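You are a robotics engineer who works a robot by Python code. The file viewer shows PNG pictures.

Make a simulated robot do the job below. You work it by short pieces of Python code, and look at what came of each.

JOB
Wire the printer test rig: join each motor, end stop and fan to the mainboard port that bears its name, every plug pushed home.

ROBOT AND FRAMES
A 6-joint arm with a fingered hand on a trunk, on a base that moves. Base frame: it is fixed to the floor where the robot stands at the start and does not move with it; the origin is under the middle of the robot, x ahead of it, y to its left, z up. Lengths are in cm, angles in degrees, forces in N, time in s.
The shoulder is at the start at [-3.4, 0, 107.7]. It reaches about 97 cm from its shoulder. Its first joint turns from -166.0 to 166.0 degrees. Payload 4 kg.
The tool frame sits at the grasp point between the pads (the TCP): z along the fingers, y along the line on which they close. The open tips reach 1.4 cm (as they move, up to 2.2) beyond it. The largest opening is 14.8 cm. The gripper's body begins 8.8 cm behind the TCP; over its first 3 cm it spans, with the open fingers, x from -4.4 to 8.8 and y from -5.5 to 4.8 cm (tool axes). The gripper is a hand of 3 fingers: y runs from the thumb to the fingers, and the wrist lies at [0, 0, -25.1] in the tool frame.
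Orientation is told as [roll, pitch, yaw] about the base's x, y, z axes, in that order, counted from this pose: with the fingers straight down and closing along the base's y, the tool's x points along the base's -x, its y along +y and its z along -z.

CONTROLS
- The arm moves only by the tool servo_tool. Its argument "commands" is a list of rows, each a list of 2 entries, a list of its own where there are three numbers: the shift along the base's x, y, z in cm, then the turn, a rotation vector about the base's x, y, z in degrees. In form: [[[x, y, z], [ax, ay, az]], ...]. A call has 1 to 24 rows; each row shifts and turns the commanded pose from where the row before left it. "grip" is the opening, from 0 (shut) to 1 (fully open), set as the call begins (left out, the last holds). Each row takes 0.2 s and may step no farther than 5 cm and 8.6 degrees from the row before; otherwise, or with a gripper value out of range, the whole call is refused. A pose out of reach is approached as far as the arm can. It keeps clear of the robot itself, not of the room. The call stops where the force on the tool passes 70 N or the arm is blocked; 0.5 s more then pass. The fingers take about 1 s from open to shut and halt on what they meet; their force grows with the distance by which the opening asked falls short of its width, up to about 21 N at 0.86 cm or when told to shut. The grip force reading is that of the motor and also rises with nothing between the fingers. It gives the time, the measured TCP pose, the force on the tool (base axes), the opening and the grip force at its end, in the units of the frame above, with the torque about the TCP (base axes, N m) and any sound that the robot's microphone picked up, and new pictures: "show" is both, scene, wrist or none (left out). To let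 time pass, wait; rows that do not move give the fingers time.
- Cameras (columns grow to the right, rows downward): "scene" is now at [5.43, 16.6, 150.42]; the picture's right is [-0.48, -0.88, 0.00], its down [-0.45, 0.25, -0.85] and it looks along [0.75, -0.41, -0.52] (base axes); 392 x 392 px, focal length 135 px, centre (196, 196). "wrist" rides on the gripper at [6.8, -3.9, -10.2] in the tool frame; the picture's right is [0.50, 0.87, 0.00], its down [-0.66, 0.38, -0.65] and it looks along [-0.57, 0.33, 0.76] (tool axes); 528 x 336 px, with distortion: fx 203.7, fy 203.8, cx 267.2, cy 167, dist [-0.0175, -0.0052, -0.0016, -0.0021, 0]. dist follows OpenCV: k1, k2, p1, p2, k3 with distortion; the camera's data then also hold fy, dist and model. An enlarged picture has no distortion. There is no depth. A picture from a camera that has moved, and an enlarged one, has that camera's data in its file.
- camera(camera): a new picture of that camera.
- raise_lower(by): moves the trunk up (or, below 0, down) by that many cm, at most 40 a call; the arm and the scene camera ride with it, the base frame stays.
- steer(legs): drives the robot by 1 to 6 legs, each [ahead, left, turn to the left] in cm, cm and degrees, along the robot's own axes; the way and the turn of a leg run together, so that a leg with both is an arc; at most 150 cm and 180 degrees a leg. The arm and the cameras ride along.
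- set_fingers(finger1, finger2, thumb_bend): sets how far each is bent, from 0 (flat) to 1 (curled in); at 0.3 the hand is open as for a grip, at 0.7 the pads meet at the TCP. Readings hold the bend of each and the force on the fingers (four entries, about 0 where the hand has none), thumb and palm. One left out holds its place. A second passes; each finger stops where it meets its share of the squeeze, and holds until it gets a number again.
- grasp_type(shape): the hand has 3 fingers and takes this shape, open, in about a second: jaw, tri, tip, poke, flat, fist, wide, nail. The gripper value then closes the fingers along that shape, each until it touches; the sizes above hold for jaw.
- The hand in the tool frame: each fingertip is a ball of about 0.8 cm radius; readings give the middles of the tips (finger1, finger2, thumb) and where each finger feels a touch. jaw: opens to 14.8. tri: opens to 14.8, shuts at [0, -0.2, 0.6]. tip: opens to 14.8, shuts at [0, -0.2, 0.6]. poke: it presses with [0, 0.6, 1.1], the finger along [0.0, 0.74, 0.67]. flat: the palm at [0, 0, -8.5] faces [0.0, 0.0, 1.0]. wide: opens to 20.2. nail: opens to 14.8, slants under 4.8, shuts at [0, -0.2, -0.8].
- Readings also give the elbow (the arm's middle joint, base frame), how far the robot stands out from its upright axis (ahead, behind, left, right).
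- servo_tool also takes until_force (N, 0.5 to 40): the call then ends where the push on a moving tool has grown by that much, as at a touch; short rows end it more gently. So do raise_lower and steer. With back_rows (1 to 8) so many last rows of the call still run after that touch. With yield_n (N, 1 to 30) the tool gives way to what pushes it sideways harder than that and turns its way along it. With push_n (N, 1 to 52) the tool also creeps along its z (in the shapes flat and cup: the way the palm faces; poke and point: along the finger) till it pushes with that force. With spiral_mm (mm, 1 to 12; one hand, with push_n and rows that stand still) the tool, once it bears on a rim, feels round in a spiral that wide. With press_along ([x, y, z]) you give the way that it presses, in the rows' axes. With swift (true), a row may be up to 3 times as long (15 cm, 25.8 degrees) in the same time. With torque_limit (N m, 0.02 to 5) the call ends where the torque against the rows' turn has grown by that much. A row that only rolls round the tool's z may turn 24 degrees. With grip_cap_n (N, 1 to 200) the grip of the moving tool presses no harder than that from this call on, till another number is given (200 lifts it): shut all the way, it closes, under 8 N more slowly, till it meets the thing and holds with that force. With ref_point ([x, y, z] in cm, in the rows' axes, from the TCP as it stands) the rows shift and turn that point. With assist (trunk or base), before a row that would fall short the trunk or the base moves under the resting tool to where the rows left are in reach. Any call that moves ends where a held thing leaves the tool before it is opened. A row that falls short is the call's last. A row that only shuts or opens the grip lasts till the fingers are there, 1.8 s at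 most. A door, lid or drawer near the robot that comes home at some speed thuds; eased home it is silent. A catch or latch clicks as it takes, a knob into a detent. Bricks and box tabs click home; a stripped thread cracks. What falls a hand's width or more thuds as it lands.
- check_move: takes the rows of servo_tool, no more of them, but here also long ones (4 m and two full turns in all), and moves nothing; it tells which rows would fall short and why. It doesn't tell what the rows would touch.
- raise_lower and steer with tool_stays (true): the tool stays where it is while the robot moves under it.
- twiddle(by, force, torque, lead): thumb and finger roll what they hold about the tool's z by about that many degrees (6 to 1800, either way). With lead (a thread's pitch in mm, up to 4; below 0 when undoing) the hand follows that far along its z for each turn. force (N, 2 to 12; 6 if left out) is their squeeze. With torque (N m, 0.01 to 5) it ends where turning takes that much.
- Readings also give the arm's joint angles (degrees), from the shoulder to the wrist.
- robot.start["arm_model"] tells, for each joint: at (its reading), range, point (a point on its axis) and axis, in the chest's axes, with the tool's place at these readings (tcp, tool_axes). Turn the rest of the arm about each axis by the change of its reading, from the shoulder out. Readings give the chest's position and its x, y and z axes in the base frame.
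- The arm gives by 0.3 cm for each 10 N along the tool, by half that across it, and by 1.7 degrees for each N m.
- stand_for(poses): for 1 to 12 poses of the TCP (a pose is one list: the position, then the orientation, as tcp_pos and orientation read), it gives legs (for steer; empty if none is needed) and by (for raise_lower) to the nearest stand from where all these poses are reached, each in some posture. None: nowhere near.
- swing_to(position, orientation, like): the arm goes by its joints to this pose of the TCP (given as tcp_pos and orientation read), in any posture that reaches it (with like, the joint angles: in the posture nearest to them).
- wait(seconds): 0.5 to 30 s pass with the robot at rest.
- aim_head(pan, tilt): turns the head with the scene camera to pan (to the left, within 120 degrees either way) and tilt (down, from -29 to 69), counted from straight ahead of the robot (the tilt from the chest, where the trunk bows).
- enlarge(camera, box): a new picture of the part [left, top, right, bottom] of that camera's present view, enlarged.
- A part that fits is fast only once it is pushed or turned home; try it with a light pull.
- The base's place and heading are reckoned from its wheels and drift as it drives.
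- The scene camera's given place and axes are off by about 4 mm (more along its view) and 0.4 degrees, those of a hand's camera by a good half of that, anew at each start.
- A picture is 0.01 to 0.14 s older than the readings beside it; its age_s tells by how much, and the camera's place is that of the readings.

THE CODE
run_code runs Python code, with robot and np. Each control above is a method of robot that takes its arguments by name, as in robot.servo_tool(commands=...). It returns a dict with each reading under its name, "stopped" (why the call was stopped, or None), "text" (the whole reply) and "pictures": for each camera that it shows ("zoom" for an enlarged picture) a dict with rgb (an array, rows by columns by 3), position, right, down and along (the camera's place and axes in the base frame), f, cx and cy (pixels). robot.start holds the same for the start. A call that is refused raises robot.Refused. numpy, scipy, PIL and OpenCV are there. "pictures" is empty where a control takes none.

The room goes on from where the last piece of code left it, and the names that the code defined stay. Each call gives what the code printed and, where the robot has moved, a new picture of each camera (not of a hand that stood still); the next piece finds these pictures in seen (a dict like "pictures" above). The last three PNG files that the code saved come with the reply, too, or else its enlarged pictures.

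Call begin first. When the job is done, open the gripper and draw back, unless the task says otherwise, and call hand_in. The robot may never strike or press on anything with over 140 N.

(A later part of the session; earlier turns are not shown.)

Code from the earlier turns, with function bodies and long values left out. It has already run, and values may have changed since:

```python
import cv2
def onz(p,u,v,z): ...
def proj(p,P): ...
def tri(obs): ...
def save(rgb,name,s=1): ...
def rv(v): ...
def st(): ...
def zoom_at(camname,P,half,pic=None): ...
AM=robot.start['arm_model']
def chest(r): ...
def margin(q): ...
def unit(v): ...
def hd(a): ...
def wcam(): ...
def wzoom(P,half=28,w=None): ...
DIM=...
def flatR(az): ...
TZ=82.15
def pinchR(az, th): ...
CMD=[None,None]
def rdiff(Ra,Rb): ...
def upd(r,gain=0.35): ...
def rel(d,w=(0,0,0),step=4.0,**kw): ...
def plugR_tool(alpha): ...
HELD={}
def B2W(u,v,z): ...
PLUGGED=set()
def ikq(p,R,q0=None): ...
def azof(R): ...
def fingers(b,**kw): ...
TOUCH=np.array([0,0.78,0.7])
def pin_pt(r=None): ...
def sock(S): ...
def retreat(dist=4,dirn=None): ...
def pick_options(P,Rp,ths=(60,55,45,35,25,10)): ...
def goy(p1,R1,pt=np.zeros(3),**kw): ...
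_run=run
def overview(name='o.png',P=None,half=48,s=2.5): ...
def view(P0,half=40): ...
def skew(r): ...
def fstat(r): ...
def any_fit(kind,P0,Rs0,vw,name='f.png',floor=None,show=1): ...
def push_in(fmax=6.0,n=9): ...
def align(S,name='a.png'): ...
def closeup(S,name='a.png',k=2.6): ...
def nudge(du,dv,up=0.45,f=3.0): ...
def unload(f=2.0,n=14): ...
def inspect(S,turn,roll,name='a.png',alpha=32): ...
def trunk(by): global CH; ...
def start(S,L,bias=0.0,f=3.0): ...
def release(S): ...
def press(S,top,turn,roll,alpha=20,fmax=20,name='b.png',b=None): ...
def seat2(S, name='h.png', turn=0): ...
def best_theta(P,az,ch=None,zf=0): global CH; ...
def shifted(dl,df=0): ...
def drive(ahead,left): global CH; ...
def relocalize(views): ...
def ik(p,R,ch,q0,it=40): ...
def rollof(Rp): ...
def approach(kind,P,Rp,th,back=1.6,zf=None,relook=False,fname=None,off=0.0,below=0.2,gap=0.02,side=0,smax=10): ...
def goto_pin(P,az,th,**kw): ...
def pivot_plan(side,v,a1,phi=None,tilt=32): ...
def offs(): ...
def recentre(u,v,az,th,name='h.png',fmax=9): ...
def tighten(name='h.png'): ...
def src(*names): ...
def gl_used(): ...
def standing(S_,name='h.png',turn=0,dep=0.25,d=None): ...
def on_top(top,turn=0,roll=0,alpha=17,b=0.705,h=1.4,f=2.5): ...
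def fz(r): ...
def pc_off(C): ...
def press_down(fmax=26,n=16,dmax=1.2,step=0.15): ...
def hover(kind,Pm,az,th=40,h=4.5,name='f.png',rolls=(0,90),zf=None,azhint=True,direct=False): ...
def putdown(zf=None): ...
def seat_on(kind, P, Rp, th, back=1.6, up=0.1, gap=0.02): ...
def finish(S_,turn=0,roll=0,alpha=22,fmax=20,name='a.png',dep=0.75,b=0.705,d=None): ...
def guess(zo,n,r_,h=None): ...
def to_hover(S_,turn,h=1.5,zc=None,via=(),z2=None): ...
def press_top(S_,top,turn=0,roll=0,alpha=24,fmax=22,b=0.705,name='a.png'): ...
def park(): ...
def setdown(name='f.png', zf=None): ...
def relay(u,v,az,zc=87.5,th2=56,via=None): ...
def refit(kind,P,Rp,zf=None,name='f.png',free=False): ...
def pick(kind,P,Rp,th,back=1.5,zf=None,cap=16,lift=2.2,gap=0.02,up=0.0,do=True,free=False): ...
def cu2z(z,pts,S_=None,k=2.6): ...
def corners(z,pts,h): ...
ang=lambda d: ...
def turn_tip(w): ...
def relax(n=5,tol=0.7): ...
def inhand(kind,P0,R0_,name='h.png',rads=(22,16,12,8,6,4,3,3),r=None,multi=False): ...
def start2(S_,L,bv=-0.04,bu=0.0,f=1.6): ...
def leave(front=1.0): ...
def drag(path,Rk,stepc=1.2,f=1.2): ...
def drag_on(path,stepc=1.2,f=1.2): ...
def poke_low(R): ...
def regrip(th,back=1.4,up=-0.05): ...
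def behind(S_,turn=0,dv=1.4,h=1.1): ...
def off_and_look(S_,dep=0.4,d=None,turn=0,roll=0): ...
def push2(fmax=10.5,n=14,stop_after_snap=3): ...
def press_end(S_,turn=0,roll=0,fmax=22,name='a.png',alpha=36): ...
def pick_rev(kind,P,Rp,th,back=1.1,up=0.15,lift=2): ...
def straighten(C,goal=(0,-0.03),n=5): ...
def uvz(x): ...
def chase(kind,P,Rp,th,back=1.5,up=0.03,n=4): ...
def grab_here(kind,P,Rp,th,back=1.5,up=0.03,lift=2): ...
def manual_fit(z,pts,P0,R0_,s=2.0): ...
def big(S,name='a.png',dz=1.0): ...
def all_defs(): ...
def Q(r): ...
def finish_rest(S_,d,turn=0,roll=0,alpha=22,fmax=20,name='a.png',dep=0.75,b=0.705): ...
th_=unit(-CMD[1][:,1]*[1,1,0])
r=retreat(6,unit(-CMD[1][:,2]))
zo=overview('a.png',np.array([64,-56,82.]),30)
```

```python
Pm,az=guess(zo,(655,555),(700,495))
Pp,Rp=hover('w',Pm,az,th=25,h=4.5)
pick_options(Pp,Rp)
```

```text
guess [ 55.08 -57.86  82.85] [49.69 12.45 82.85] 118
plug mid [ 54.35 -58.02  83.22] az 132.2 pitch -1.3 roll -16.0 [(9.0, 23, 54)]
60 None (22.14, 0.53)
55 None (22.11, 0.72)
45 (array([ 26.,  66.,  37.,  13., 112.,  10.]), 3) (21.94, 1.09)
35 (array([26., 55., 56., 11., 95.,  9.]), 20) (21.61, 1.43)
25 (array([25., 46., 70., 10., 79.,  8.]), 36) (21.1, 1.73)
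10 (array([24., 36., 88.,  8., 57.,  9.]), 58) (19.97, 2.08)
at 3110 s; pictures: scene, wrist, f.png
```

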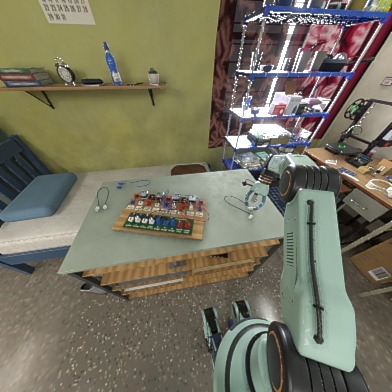

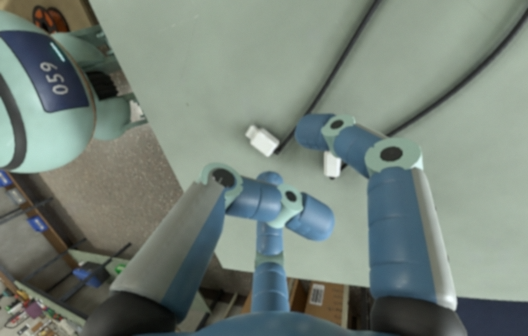

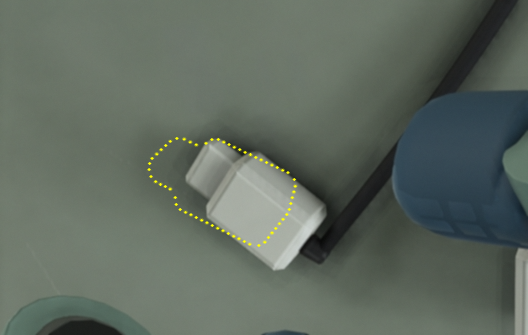

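```python
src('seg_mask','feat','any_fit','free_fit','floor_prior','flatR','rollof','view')
zw=wzoom(Pm,40)
Pc=onz(zw,265,208,TZ+0.85);print(Pc,Pm)
save(zw['rgb'],'a.png',1.6)
```

```text
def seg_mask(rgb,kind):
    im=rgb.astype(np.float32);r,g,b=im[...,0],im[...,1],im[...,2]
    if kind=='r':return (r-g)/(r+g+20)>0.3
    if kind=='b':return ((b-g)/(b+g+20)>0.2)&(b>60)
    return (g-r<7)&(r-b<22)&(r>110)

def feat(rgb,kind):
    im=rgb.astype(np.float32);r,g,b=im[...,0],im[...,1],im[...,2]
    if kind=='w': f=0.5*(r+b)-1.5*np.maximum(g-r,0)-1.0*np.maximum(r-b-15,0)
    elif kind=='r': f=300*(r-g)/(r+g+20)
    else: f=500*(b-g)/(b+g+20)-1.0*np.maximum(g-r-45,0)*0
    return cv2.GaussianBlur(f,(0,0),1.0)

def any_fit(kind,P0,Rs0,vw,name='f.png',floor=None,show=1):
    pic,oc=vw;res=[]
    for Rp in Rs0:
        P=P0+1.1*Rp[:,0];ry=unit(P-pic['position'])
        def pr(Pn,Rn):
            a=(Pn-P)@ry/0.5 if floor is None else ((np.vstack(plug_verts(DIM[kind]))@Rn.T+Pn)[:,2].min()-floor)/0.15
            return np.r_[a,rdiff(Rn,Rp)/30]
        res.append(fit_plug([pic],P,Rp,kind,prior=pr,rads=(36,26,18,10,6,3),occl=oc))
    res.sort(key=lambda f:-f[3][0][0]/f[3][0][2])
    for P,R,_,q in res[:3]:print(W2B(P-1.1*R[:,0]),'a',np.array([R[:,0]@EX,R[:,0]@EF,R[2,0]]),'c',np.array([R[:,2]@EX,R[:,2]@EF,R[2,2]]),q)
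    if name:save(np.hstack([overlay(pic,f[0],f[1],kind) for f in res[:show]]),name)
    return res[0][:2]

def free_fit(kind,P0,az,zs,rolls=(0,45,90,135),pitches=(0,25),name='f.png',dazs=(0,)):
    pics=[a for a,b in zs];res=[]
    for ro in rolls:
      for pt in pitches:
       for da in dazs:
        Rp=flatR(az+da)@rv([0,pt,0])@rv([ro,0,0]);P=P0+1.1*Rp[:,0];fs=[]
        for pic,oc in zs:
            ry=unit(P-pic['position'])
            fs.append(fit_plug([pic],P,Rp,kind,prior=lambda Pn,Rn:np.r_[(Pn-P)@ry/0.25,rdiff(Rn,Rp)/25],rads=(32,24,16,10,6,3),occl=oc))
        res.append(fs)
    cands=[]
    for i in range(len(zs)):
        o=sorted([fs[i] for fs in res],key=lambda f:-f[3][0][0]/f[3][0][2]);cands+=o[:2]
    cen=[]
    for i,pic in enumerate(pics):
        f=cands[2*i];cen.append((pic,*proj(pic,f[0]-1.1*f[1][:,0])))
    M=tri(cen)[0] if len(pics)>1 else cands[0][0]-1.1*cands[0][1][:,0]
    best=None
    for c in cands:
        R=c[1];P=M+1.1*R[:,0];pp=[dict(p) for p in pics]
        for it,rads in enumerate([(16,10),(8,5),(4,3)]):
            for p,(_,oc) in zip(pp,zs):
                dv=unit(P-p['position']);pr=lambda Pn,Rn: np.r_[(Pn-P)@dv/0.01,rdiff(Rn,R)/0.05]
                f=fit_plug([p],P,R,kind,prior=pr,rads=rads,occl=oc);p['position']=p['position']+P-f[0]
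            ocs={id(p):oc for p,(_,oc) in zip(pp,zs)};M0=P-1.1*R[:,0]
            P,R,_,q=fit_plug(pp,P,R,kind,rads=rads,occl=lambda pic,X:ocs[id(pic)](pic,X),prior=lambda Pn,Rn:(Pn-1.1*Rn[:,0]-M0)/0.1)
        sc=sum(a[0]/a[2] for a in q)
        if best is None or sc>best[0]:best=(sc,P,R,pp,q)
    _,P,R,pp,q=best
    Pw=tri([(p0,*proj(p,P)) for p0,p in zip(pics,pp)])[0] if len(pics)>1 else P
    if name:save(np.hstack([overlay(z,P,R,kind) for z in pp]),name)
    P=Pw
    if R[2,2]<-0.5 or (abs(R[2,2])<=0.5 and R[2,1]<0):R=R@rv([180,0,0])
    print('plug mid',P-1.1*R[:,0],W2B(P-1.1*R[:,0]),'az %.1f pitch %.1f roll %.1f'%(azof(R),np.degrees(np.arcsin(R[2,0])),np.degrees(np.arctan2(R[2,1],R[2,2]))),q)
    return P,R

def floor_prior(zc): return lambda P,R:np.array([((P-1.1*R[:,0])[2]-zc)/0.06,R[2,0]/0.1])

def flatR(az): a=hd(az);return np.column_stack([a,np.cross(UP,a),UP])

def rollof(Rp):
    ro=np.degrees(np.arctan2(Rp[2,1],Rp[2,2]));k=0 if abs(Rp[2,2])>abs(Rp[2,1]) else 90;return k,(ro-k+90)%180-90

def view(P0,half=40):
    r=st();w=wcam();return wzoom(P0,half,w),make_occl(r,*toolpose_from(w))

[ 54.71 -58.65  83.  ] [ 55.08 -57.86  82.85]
at 3110 s; pictures: a.png
```

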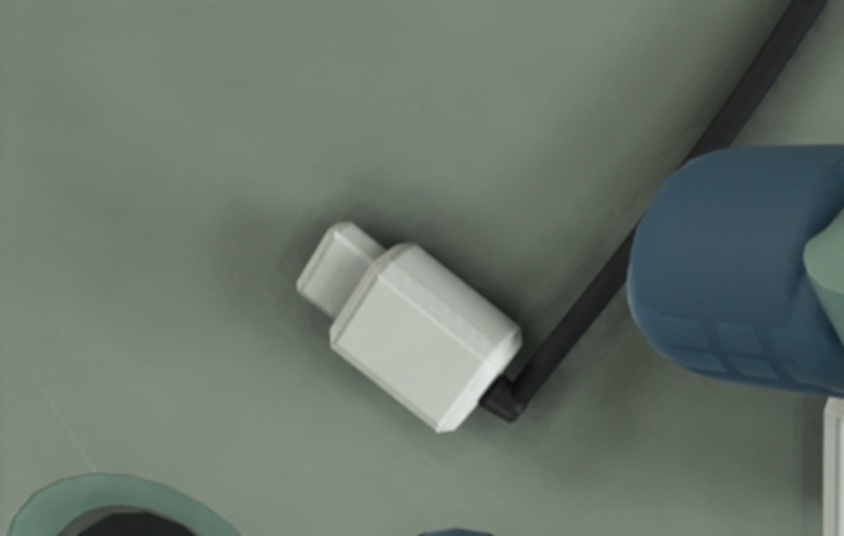

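```python
print(DIM['w'])
vw=view(Pc)
Pp,Rp=any_fit('w',Pc-0.1*hd(120),[flatR(a_)@rv([ro_,0,0]) for a_ in (110,125) for ro_ in (0,45,90,135)],vw,floor=TZ+0.1,show=2)
print(azof(Rp),rollof(Rp),Pp)
```

```text
[2.22 1.21 1.6  0.17 0.8  0.51 1.1 ]
[50.64 12.52 83.01] a [-0.59 -0.81  0.04] c [-0.81  0.59  0.03] [(54.0, 54, 54)]
[50.63 12.52 83.01] a [-0.58 -0.81  0.04] c [-0.81  0.58 -0.02] [(55.0, 55, 55)]
[50.64 12.52 83.01] a [-0.59 -0.81  0.04] c [-0.81  0.59  0.03] [(54.0, 54, 54)]
116.12792172200854 (90, np.float64(-1.6940957492115842)) [ 54.22 -57.74  83.06]
at 3111 s; pictures: scene, wrist, f.png
```

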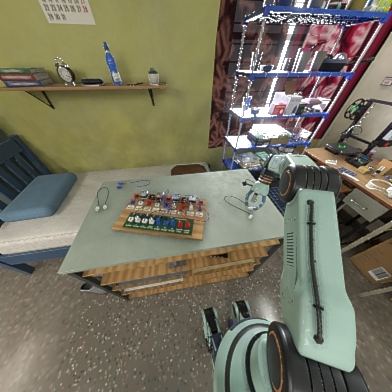

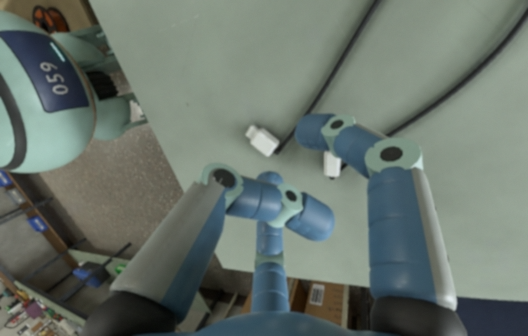

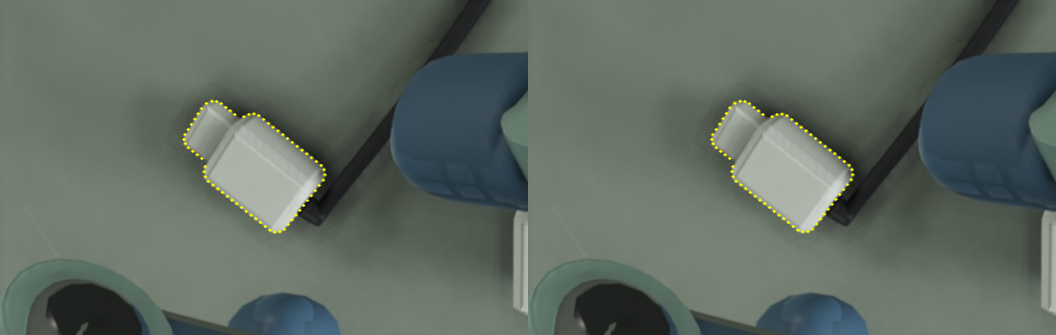

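```python
PA,RA=Pp,Rp
Pm,az=guess(zo,(632,385),(720,387))
R_=pinchR(az,25);p_=Pm+[0,0,4.5]-2.3*hd(az)+2.0*R_[:,0]-R_@TOUCH
goy(p_,R_,TOUCH)
vw=view(Pm+[-0.3,-0.7,0])
save(vw[0]['rgb'],'a.png',1.5)
PB,RB=any_fit('w',Pm+[-0.3,-0.7,0.1],[flatR(az+a_)@rv([ro_,0,0]) for a_ in (-8,8) for ro_ in (0,45,90,135)],vw,floor=TZ+0.1,show=2)
print(azof(RB),rollof(RB),PB);pick_options(PB,RB)
```

```text
guess [ 60.37 -61.68  82.85] [50.61 18.9  82.85] 68
[51.53 18.64 83.03] a [-1.   -0.08  0.01] c [ 0.01 -0.05  1.  ] [(50.0, 51, 54)]
[51.53 18.64 83.03] a [-1.   -0.08  0.01] c [ 0.01 -0.05  1.  ] [(50.0, 51, 54)]
[51.51 18.69 83.17] a [-1.   -0.07  0.05] c [-0.03  0.87  0.49] [(41.0, 52, 56)]
67.00699488979524 (0, np.float64(-2.746710211194042)) [ 60.13 -61.36  83.04]
60 (array([41., 65., 52., 55., 96., 44.]), 19) (27.38, 0.33)
55 (array([41., 62., 56., 52., 91., 44.]), 24) (27.39, 0.52)
45 (array([39., 56., 62., 46., 83., 45.]), 32) (27.4, 0.89)
35 (array([36., 51., 68., 39., 74., 48.]), 41) (27.4, 1.23)
25 (array([33., 46., 73., 32., 66., 53.]), 49) (26.47, 1.52)
10 (array([27., 41., 78., 17., 55., 66.]), 60) (25.09, 1.88)
at 3114 s; pictures: scene, wrist, a.png, f.png
```

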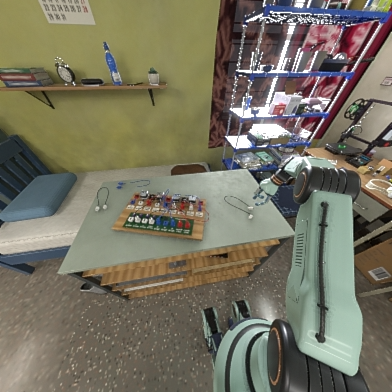

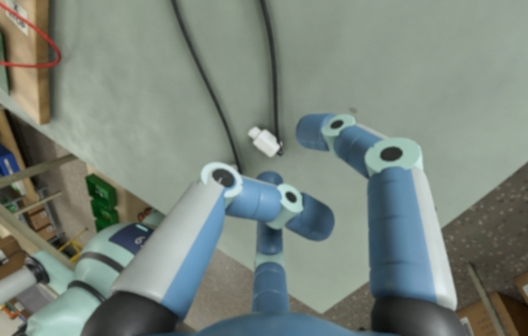

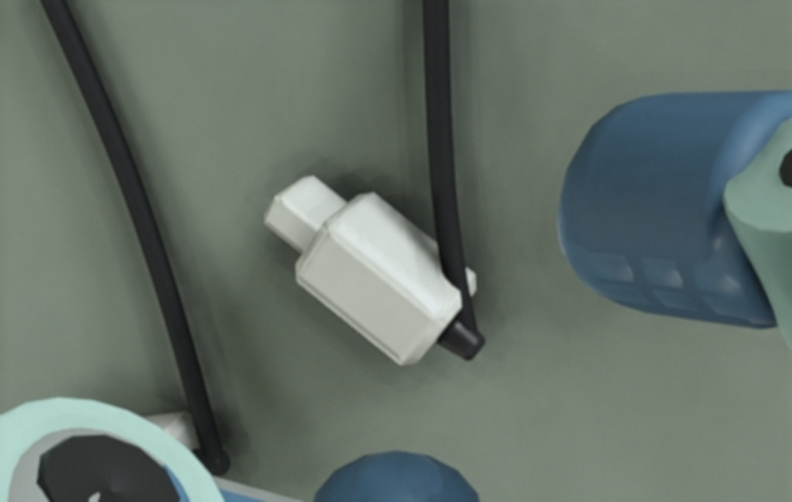

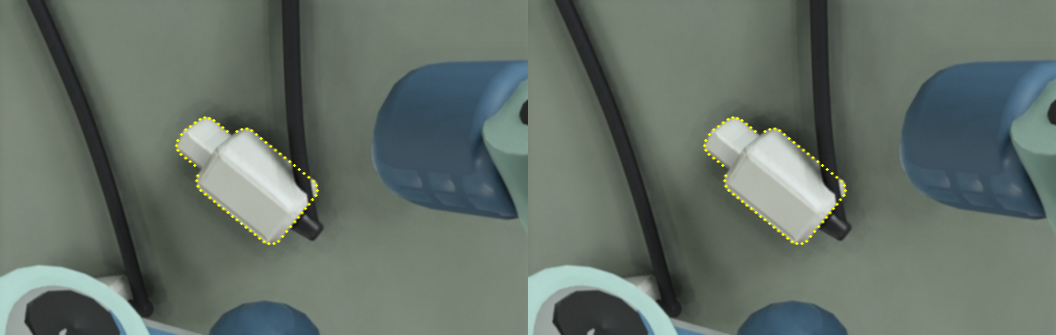

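```python
if RA[2,1]<0: RA=RA@rv([180,0,0])
print(rollof(RA),RA.round(2))
rel([0,0,1.5],step=1)
P2,R2=pick('w',PA,RA,30,back=1.2,up=-0.05,lift=2.0)
tighten()
```

```text
(90, np.float64(-1.6940957492115842)) [[-0.44 -0.01  0.9 ]
 [ 0.9  -0.05  0.44]
 [ 0.04  1.    0.03]]
touch in plug [-1.23  0.17  0.01] z 83.17 [[2.0, 1.13, 0.55], [-1.99, 1.1, 0.56]]
refit [50.61 12.69 82.99] az 116.8 (61.0, 62, 78)
touch in plug [-1.07  0.16 -0.14]
b 0.661 [[1.32, 0.5, 0.61], [-1.44, 0.47, 0.6]] [6.0, 6.1]
in hand alpha 66.1 off [  0.   34.  -15.2] pinch in plug [-1.46  0.12 -0.04] [(37.0, 53, 103)] N [6.1, 6.0] POOR
skew (0.03, 0.01)
3134.8 skew (-0.09, -0.12) [[1.29, 0.18, 0.48], [-1.31, 0.27, 0.6]] [8.7, 8.4] [0.68, 0.67]
in hand alpha 66.6 off [  0.1  34.4 -15.3] pinch in plug [-1.46  0.06 -0.02] [(36.0, 46, 103)] N [8.6, 8.5] POOR
at 3135 s; pictures: scene, wrist, f.png, h.png
```

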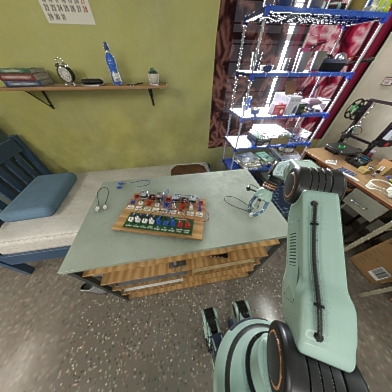

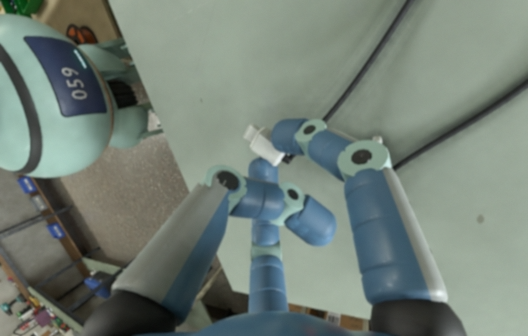

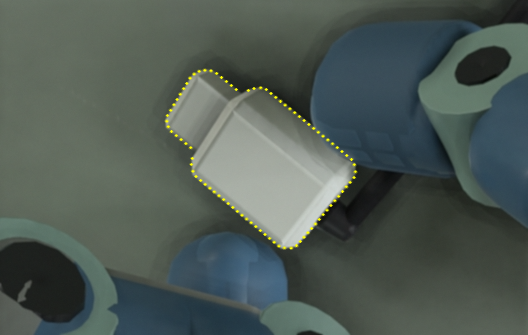

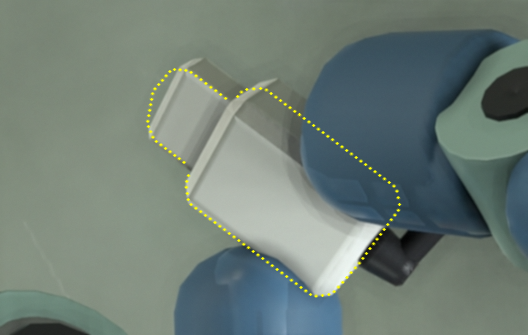

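```python
Rh=plugR_tool(63)@rv([90,0,0]);HELD['R']=Rh;HELD['P']=pin_pt()+1.25*Rh[:,0]
pin=pin_pt()
R_=pinchR(100,30)
goy(np.array([58,-55,98.])-R_@pin,R_,pin,step=2,astep=4)
for az_ in (90,60,30,0):
  for th_ in (30,55):
    R_=pinchR(az_,th_);q_=ikq(np.array([56,-50,134.])-R_@pin,R_);print(az_,th_,None if q_ is None else (q_.round(),round(margin(q_))))
R_=pinchR(70,45)
goy(np.array([57,-52,118.])-R_@pin,R_,pin,step=2,astep=4)
save(robot.camera(camera='scene')['pictures']['scene']['rgb'],'b.png',2)
zo=overview('a.png',np.array([58,-53,98.]),50)
```

```text
90 30 None
90 55 None
60 30 (array([ 34.,  23.,  29.,  41., 120.,  98.]), -5)
60 55 (array([ 43.,  18.,  53.,  64., 114.,  88.]), 1)
30 30 (array([ 33.,   6.,  56.,  34.,  98., 116.]), 17)
30 55 (array([45., -2., 80., 62., 87., 97.]), 28)
0 30 (array([ 27.,  -4.,  68.,  22.,  82., 146.]), 26)
0 55 (array([ 36., -17.,  96.,  50.,  57., 122.]), 50)
at 3140 s; pictures: scene, wrist, b.png, a.png
```

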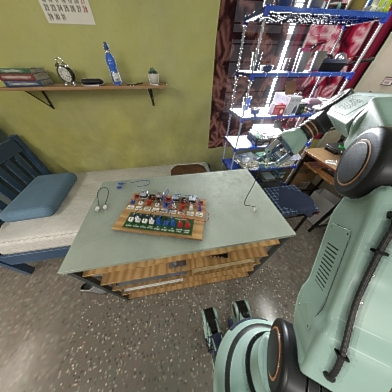

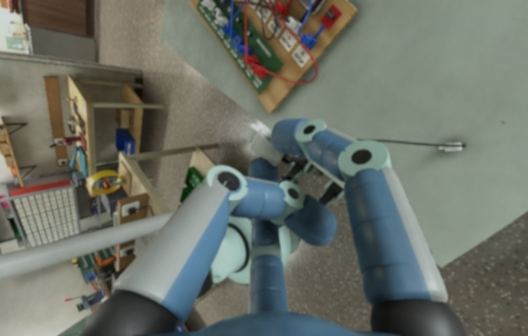

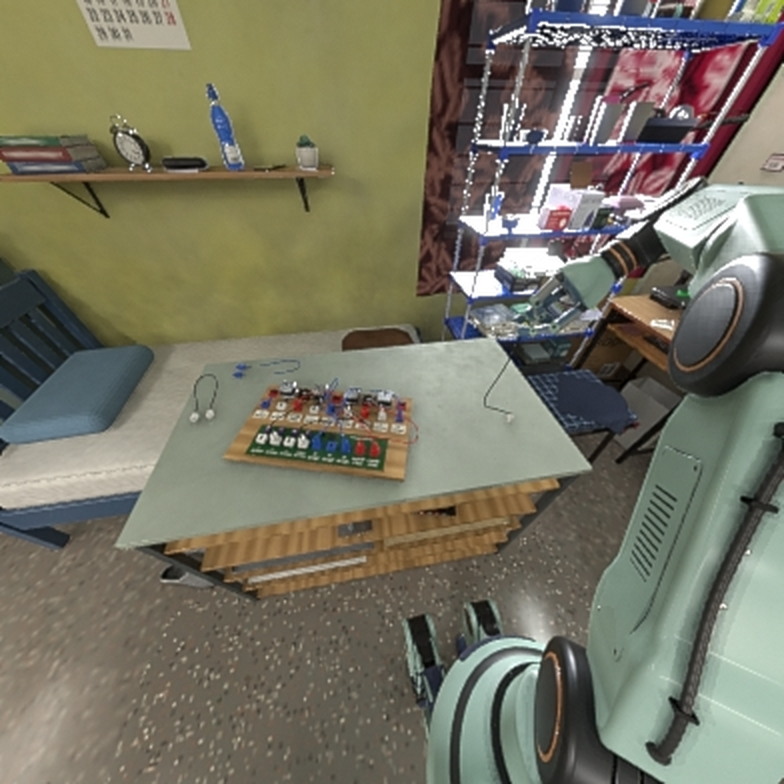

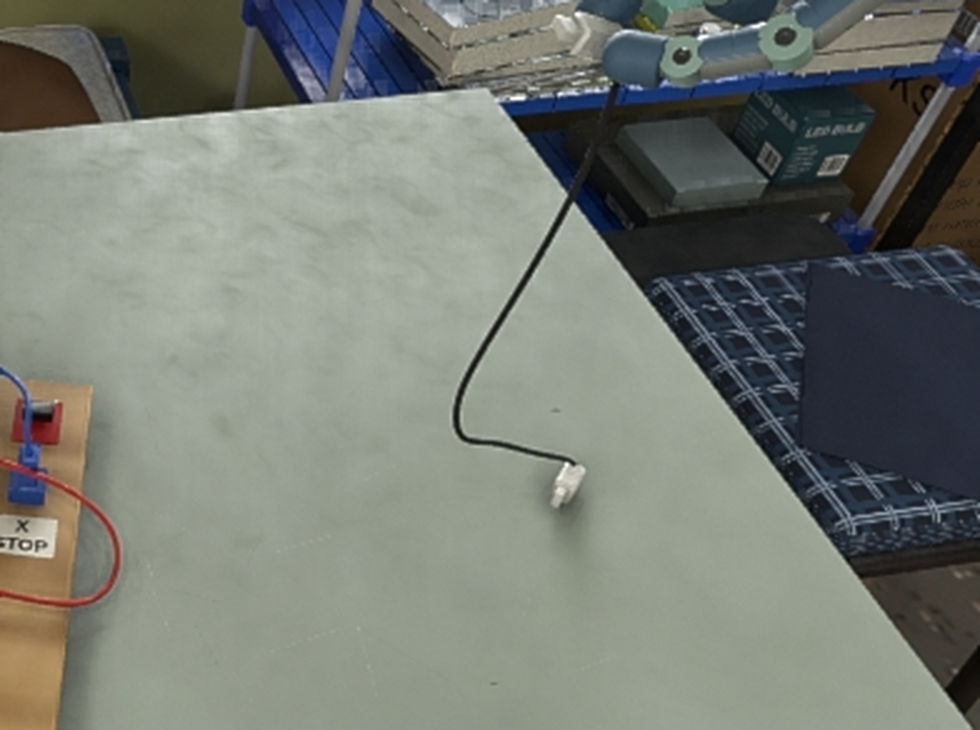

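```python
R_=pinchR(10,55);T_=np.array([57,-52,140.])
q_=ikq(T_-R_@pin,R_);print(q_,margin(q_))
r=goy(T_-R_@pin,R_,pin,step=1.5,astep=4)
robot.wait(seconds=2);r=st();print(r['finger forces'],r['contact_force'],skew(r))
save(robot.camera(camera='scene')['pictures']['scene']['rgb'],'b.png',2)
zo=overview('a.png',np.array([58,-53,98.]),40)
```

```text
[ 43.11  -6.8   75.59  54.77  75.53 118.68] 39.46612963912685
[8.5, 8.5, 0.0, 0.1, 0.0, 0.0] [0.3, 0.2, -0.7] (-0.09, -0.12)
at 3150 s; pictures: scene, wrist, b.png, a.png
```

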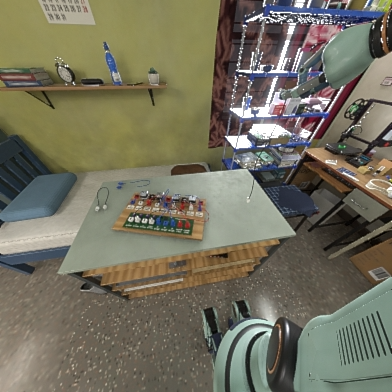

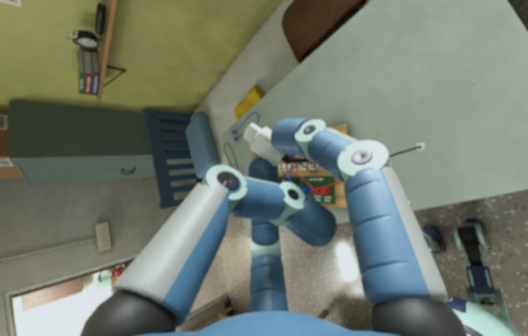

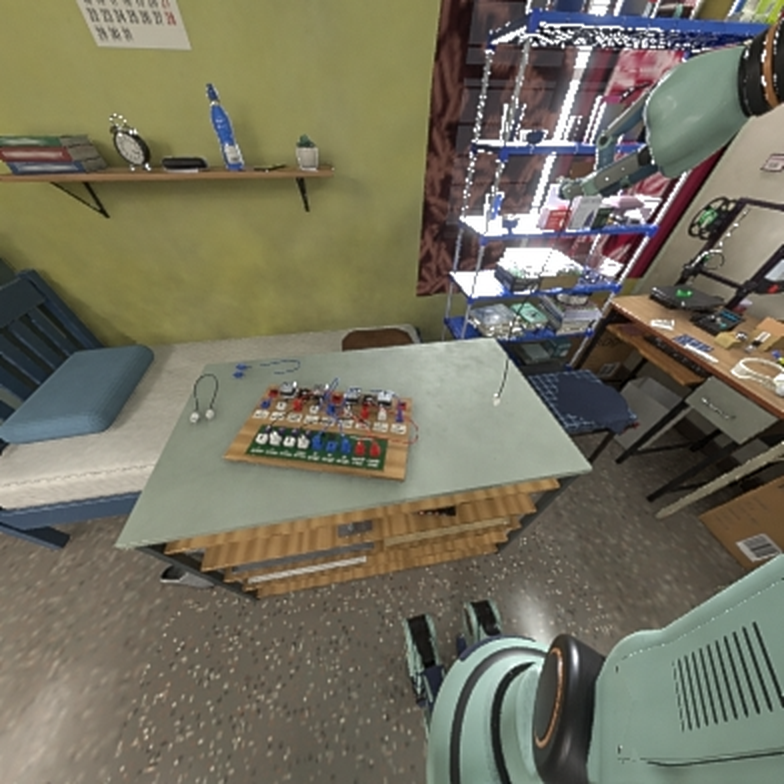

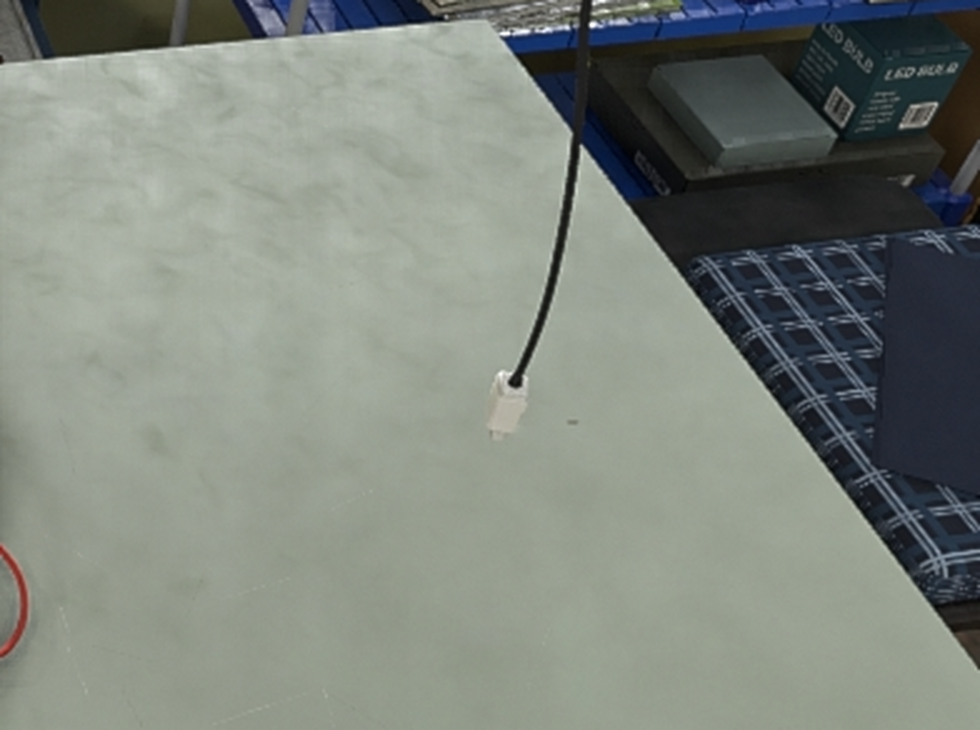

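```python
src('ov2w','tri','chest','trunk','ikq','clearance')
w=wcam();print(tri([(zo,508/2.5,405/2.5+50),(w,421,146)]))
T_=np.array([49,-50,140.]);r=goy(T_-R_@pin,R_,pin,step=1.0,astep=4)
robot.wait(seconds=2)
r=robot.steer(legs=[[0,16,0]]*3);CH=chest(r);CMD[0]=None;upd(r);print(r['robot x, y, heading'],r['stopped'],r['stands out'],r['finger forces'],r['tcp_pos'])
robot.wait(seconds=2)
save(robot.camera(camera='scene')['pictures']['scene']['rgb'],'b.png',2)
```

```text
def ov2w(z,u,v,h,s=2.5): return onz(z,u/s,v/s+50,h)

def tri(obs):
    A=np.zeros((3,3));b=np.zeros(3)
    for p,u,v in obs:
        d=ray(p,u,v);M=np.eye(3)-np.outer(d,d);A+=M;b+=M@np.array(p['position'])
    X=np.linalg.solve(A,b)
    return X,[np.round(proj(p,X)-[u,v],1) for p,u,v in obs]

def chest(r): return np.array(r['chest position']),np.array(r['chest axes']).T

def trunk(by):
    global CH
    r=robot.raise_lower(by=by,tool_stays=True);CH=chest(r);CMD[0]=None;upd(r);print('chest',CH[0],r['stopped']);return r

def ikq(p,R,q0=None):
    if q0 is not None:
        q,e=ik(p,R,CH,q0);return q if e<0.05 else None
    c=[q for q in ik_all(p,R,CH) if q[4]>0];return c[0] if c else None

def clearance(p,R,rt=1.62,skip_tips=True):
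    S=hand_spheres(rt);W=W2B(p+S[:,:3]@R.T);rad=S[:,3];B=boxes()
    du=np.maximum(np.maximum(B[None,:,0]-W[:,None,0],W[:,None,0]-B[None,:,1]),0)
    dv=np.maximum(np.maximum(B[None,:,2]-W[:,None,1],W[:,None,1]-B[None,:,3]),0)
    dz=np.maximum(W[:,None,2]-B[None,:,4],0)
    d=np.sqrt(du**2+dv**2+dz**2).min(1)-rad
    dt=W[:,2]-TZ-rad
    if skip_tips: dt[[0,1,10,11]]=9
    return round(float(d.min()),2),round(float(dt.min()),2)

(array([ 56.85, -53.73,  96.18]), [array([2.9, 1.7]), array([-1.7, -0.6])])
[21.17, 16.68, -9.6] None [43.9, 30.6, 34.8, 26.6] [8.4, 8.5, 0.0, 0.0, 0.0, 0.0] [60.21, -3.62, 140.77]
at 3161 s; pictures: scene, wrist, b.png
```

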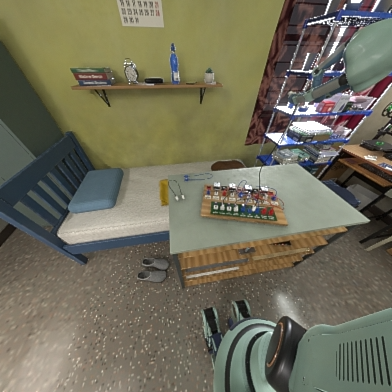

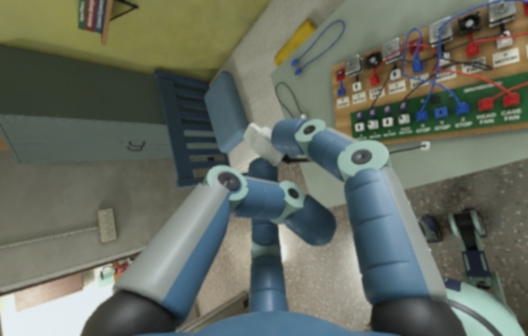

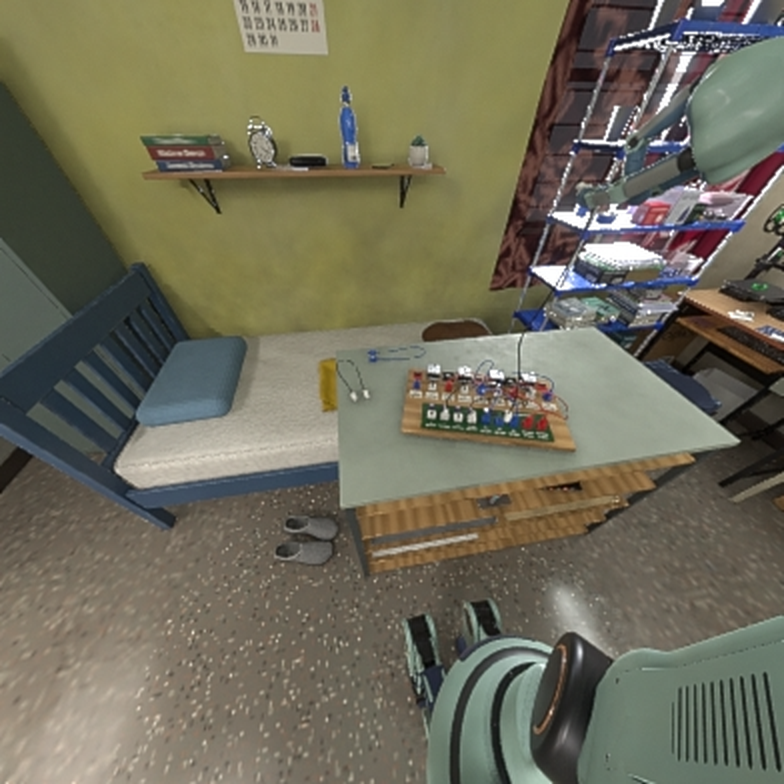

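```python
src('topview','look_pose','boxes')
zs=zoom_at('scene',np.array([82,14,83.]),52)
im=cv2.resize(zs['rgb'],None,fx=2.5,fy=2.5,interpolation=cv2.INTER_CUBIC)
for S_ in [(a,k) for a in 'MD' for k in range(9) if (a,k) not in PLUGGED]:
    u_,v_=proj(zs,sock(S_));cv2.circle(im,(int(u_*2.5),int(v_*2.5)),2,(255,0,0),-1)
for x_ in range(50,121,10):
    for y_ in range(-10,51,10):
        u_,v_=proj(zs,np.array([x_,y_,TZ]));cv2.circle(im,(int(u_*2.5),int(v_*2.5)),2,(255,255,0),-1);cv2.putText(im,'%d,%d'%(x_,y_),(int(u_*2.5)+3,int(v_*2.5)),0,0.35,(255,255,0),1)
save(im,'a.png')
```

```text
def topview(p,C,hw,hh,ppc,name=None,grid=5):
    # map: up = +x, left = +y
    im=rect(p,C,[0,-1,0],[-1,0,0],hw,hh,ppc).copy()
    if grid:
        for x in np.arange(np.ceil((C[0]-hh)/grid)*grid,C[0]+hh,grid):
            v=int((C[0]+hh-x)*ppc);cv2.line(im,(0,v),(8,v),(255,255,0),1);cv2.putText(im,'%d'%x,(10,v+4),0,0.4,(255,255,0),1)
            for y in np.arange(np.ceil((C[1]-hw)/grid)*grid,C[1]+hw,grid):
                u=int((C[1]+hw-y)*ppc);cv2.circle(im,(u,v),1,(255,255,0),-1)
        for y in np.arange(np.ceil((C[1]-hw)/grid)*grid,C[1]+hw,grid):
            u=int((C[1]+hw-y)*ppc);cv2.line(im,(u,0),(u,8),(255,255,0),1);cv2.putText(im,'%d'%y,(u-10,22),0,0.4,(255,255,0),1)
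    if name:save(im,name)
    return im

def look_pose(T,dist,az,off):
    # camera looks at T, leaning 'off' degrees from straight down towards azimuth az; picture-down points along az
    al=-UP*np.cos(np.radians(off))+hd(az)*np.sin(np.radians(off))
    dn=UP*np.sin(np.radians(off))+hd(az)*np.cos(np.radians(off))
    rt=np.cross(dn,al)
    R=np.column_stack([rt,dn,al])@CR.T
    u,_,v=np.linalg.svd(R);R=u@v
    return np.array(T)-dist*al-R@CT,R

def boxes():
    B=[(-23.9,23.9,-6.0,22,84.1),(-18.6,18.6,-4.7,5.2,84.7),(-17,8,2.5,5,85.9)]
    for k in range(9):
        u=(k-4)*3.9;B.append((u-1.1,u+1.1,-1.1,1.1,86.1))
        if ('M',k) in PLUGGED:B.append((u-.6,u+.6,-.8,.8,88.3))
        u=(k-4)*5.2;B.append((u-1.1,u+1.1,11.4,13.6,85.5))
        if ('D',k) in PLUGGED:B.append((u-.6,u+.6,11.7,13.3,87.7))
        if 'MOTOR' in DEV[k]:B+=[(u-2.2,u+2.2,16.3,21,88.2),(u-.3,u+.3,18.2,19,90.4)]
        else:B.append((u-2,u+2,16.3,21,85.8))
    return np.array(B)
at 3162 s; pictures: a.png
```

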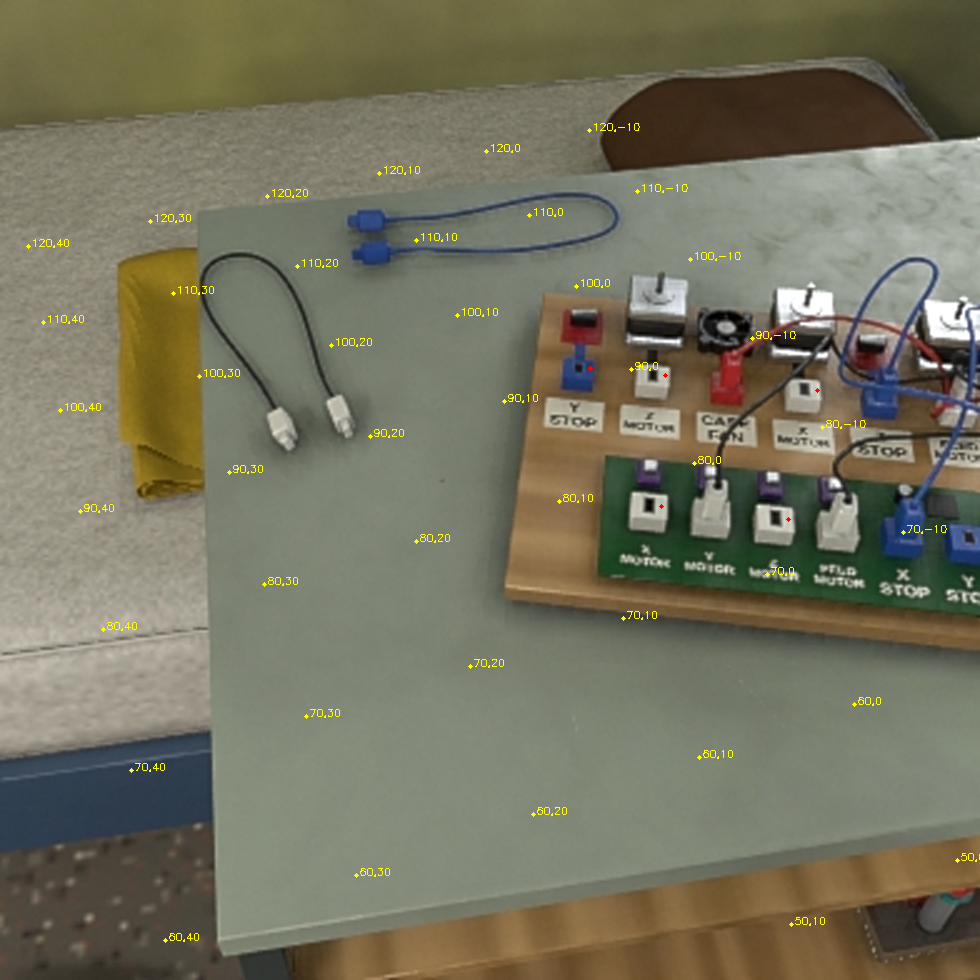

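```python
R_=pinchR(5,55)
r=goy(np.array([62,18,139.])-R_@pin,R_,pin,step=1.0,astep=4)
r=goy(np.array([79,22,130.])-R_@pin,R_,pin,step=0.8,astep=4)
robot.wait(seconds=3)
zs=zoom_at('scene',np.array([79,21,85.5]),12);save(zs['rgb'],'a.png',2)
w=wcam();zw=wzoom(np.array([79,21,85.5]),28,w);save(zw['rgb'],'b.png',1.5)
```

```text
Traceback (most recent call last):
  File "code348", line 2, in <module>
    r=goy(np.array([62,18,139.])-R_@pin,R_,pin,step=1.0,astep=4)
  File "code53", line 19, in goy
    if not v['ok']:raise RuntimeError(str(v))
                   ^^^^^^^^^^^^^^^^^^^^^^^^^^
RuntimeError: {'ok': False, 'margin': -2, 'clear': 50.93, 'table': 9.0, 'jump': 5, 'q': array([-11., -30.,  97.,   3.,  48., 174.])}
at 3162 s; pictures: none, as the robot has not moved
```

```python
print([j['range'] for j in AM['joints']] if 'joints' in AM else AM)
for az_ in (-60,-30,0,20,40,60,80):
    R_=pinchR(az_,50);q_=ikq(np.array([78,22,130.])-R_@pin,R_);q2=ikq(np.array([68,22,85.])-R_@pin,R_);print(az_,None if q_ is None else (q_.round(),round(margin(q_))),None if q2 is None else (q2.round(),round(margin(q2))))
R_=pinchR(35,50)
r=goy(np.array([62,18,139.])-R_@pin,R_,pin,step=1.0,astep=4)
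r=goy(np.array([78,22,130.])-R_@pin,R_,pin,step=0.8,astep=4)
robot.wait(seconds=3)
zs=zoom_at('scene',np.array([78,21,85.5]),12);save(zs['rgb'],'a.png',2)
w=wcam();zw=wzoom(np.array([78,21,85.5]),28,w);save(zw['rgb'],'b.png',1.5)
```

```text
{'at': [79.8, 26.89, 0.0, 78.17, 9.83, 73.46, -172.46], 'range': [[-164.0, 164.0], [-84.0, 118.0], [0.0, 0.0], [2.0, 147.0], [-164.0, 164.0], [-115.0, 115.0], [-172.0, 172.0]], 'point': [[3.0, 0.0, -16.75], [3.0, 0.0, 0.0], [3.9, -5.0, 10.02], [6.6, -20.0, 31.67], [8.66, -31.48, 32.47], [12.68, -53.82, 26.37], [13.84, -53.82, 19.47]], 'axis': [[0.0, 0.0, -1.0], [0.9842, 0.177, 0.0], [0.0, 0.0, 0.0], [0.9842, 0.177, 0.0], [0.1709, -0.9504, -0.2597], [0.9776, 0.1308, 0.1649], [0.1664, -0.0001, -0.9861]], 'slides': [False, False, False, False, False, False, False], 'tcp': [16.85, -53.82, 1.65], 'tool_axes': [[-0.9861, 0.0005, -0.1664], [0.0005, 1.0, 0.0], [0.1664, -0.0001, -0.9861]]}
-60 (array([ -38.,   21.,   50.,  -56.,   94., -100.]), 21) (array([-38.,  34., 113., -76.,  59., -30.]), 34)
-30 (array([ -34.,    3.,   76.,  -48.,   64., -117.]), 51) (array([ -33.,   27.,  131., -115.,   48.,  -19.]), 16)
0 (array([ -20.,   -5.,   86.,  -15.,   41., -165.]), 7) (array([ -18.,   23.,  141., -168.,   44.,   -6.]), -4)
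20 (array([ -9.,  -4.,  84.,  22.,  45., 149.]), 23) (array([ -6.,  23., 139., 154.,  42.,   3.]), 8)
40 (array([ -0.,   2.,  76.,  42.,  62., 120.]), 52) (array([  3.,  25., 132., 117.,  43.,  16.]), 15)
60 (array([  4.,  13.,  60.,  49.,  82., 105.]), 33) (array([  7.,  29., 120.,  86.,  50.,  28.]), 27)
80 (array([  5.,  31.,  29.,  53., 106., 102.]), 9) (array([  7.,  35., 106.,  63.,  60.,  34.]), 41)
at 3166 s; pictures: scene, wrist, a.png, b.png
```

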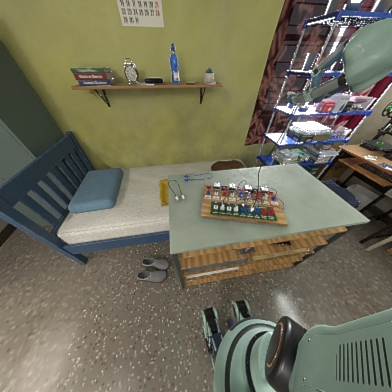

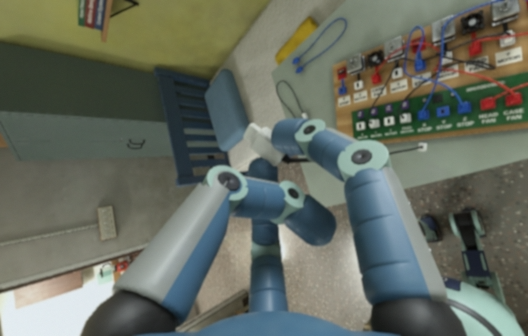

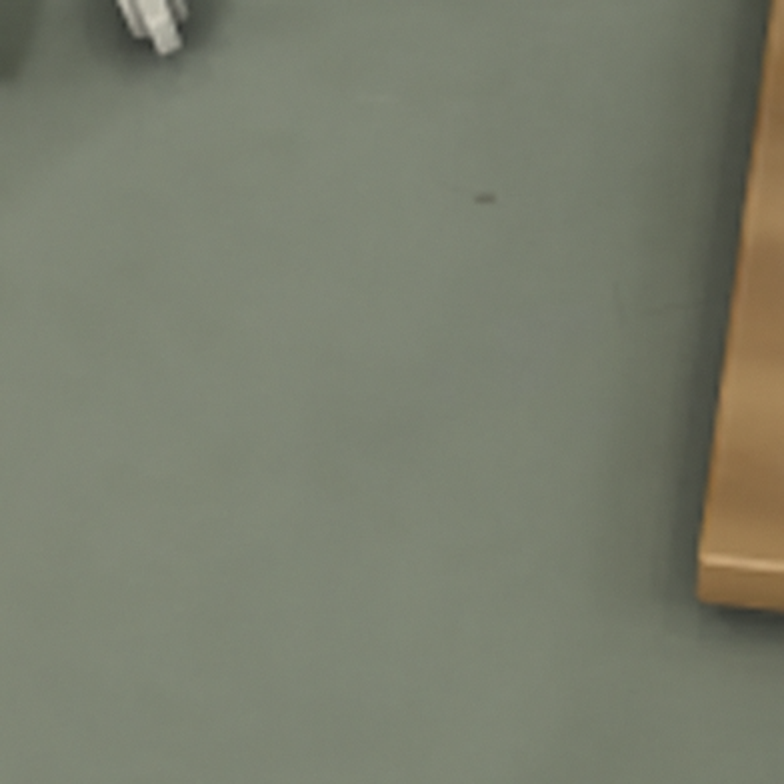

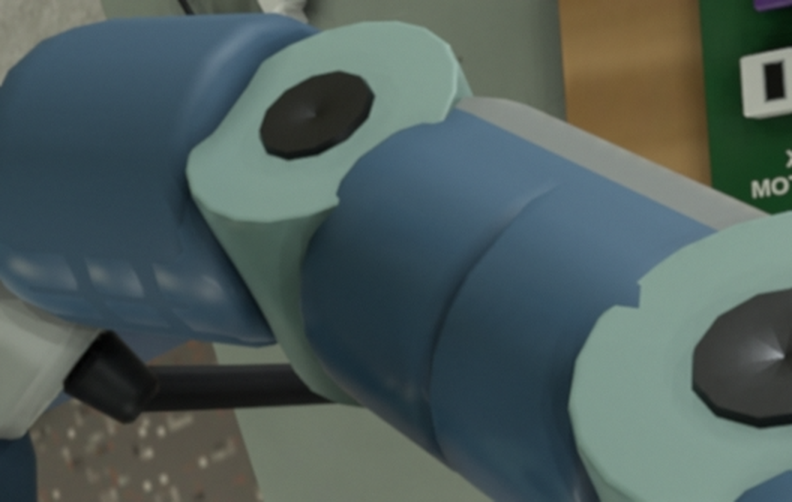

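```python
print(r['text']);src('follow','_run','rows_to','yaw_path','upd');print(CMD)
save(wcam()['rgb'],'a.png')
```

```text
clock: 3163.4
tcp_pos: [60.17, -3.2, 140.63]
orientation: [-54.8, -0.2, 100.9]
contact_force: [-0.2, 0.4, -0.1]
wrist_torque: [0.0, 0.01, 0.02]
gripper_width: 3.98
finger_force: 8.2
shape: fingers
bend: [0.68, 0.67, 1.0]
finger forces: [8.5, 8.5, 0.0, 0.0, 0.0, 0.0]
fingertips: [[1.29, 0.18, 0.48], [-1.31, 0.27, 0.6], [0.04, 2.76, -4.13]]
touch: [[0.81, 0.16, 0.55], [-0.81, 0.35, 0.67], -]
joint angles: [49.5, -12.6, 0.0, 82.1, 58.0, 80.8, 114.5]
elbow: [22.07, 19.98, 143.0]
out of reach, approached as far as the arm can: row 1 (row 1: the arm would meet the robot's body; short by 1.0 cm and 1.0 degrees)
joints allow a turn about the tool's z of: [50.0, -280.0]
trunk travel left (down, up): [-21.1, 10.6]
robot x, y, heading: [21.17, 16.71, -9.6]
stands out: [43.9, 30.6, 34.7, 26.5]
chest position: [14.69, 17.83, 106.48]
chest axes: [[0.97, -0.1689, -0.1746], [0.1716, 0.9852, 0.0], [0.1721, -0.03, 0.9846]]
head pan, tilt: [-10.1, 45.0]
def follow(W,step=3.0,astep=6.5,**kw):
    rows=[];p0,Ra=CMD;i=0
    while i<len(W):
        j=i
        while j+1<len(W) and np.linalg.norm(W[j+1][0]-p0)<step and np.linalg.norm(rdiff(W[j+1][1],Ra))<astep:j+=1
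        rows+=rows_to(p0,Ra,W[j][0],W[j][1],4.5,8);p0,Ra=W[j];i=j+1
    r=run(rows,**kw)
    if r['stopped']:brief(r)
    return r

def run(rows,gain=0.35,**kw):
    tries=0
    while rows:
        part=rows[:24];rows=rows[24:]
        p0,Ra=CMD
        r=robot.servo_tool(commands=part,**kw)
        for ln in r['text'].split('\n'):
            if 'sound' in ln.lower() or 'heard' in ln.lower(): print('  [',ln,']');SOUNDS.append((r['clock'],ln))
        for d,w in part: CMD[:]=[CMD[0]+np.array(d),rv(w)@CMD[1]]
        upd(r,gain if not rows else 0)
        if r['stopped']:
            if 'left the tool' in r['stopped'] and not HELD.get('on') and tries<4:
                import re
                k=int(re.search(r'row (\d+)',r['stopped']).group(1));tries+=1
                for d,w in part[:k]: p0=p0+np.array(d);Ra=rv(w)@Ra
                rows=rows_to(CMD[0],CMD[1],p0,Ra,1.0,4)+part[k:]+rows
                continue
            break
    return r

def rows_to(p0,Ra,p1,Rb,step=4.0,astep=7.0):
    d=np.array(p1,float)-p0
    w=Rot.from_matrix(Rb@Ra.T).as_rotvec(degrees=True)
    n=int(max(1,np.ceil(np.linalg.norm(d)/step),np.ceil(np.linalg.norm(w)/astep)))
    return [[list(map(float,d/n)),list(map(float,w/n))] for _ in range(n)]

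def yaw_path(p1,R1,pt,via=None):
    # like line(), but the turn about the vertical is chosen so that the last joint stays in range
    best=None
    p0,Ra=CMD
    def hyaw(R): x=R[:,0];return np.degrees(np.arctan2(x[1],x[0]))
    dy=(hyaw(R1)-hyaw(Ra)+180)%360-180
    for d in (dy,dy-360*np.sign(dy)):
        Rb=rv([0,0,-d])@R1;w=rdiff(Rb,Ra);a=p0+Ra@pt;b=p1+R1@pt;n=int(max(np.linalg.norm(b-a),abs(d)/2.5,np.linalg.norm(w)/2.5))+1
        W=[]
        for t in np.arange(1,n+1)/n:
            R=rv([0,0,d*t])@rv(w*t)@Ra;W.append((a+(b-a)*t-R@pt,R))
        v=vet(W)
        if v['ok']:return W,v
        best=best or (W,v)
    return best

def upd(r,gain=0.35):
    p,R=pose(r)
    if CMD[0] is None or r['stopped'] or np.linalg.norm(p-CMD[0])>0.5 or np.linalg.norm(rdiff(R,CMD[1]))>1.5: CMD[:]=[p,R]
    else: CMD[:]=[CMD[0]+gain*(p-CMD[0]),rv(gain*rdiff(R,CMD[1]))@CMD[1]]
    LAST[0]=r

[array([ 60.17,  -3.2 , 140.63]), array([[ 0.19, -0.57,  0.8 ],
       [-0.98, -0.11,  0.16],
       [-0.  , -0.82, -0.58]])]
at 3166 s; pictures: a.png
```

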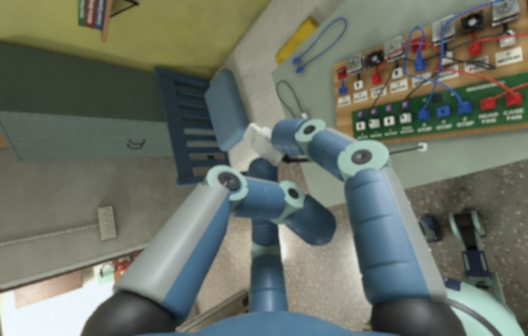

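```python
_run0=_run
def _run(rows,gain=0.35,**kw):
    r=_run0(rows,gain,**kw)
    if 'out of reach' in r['text']:
        print('  SHORT:',[l for l in r['text'].split('\n') if 'out of reach' in l])
    return r
def chk_path(wps,pt):
    p0,Ra=CMD;rows=[]
    for T,R in wps:
        p=np.array(T,float)-R@pt;rows.append([list(map(float,p-p0)),list(map(float,rdiff(R,Ra)))]);p0,Ra=p,R
    print(robot.check_move(commands=rows)['text'])
Ra_=pinchR(10,55);Rb_=pinchR(35,50)
chk_path([([67,-2,137],Ra_),([70,10,136],Rb_),([78,22,130],Rb_)],pin)
chk_path([([67,-2,137],Rb_),([70,10,136],Rb_),([78,22,130],Rb_)],pin)
save(wcam()['rgb'],'a.png')
```

```text
every row is in reach
fingertips at the last pose, as now bent (base frame): [[78.7, 20.9, 130.1], [77.2, 23.1, 130.0], [73.7, 19.0, 131.1]]
every row is in reach
fingertips at the last pose, as now bent (base frame): [[78.7, 20.9, 130.1], [77.2, 23.1, 130.0], [73.7, 19.0, 131.1]]
at 3166 s; pictures: scene, wrist, a.png
```

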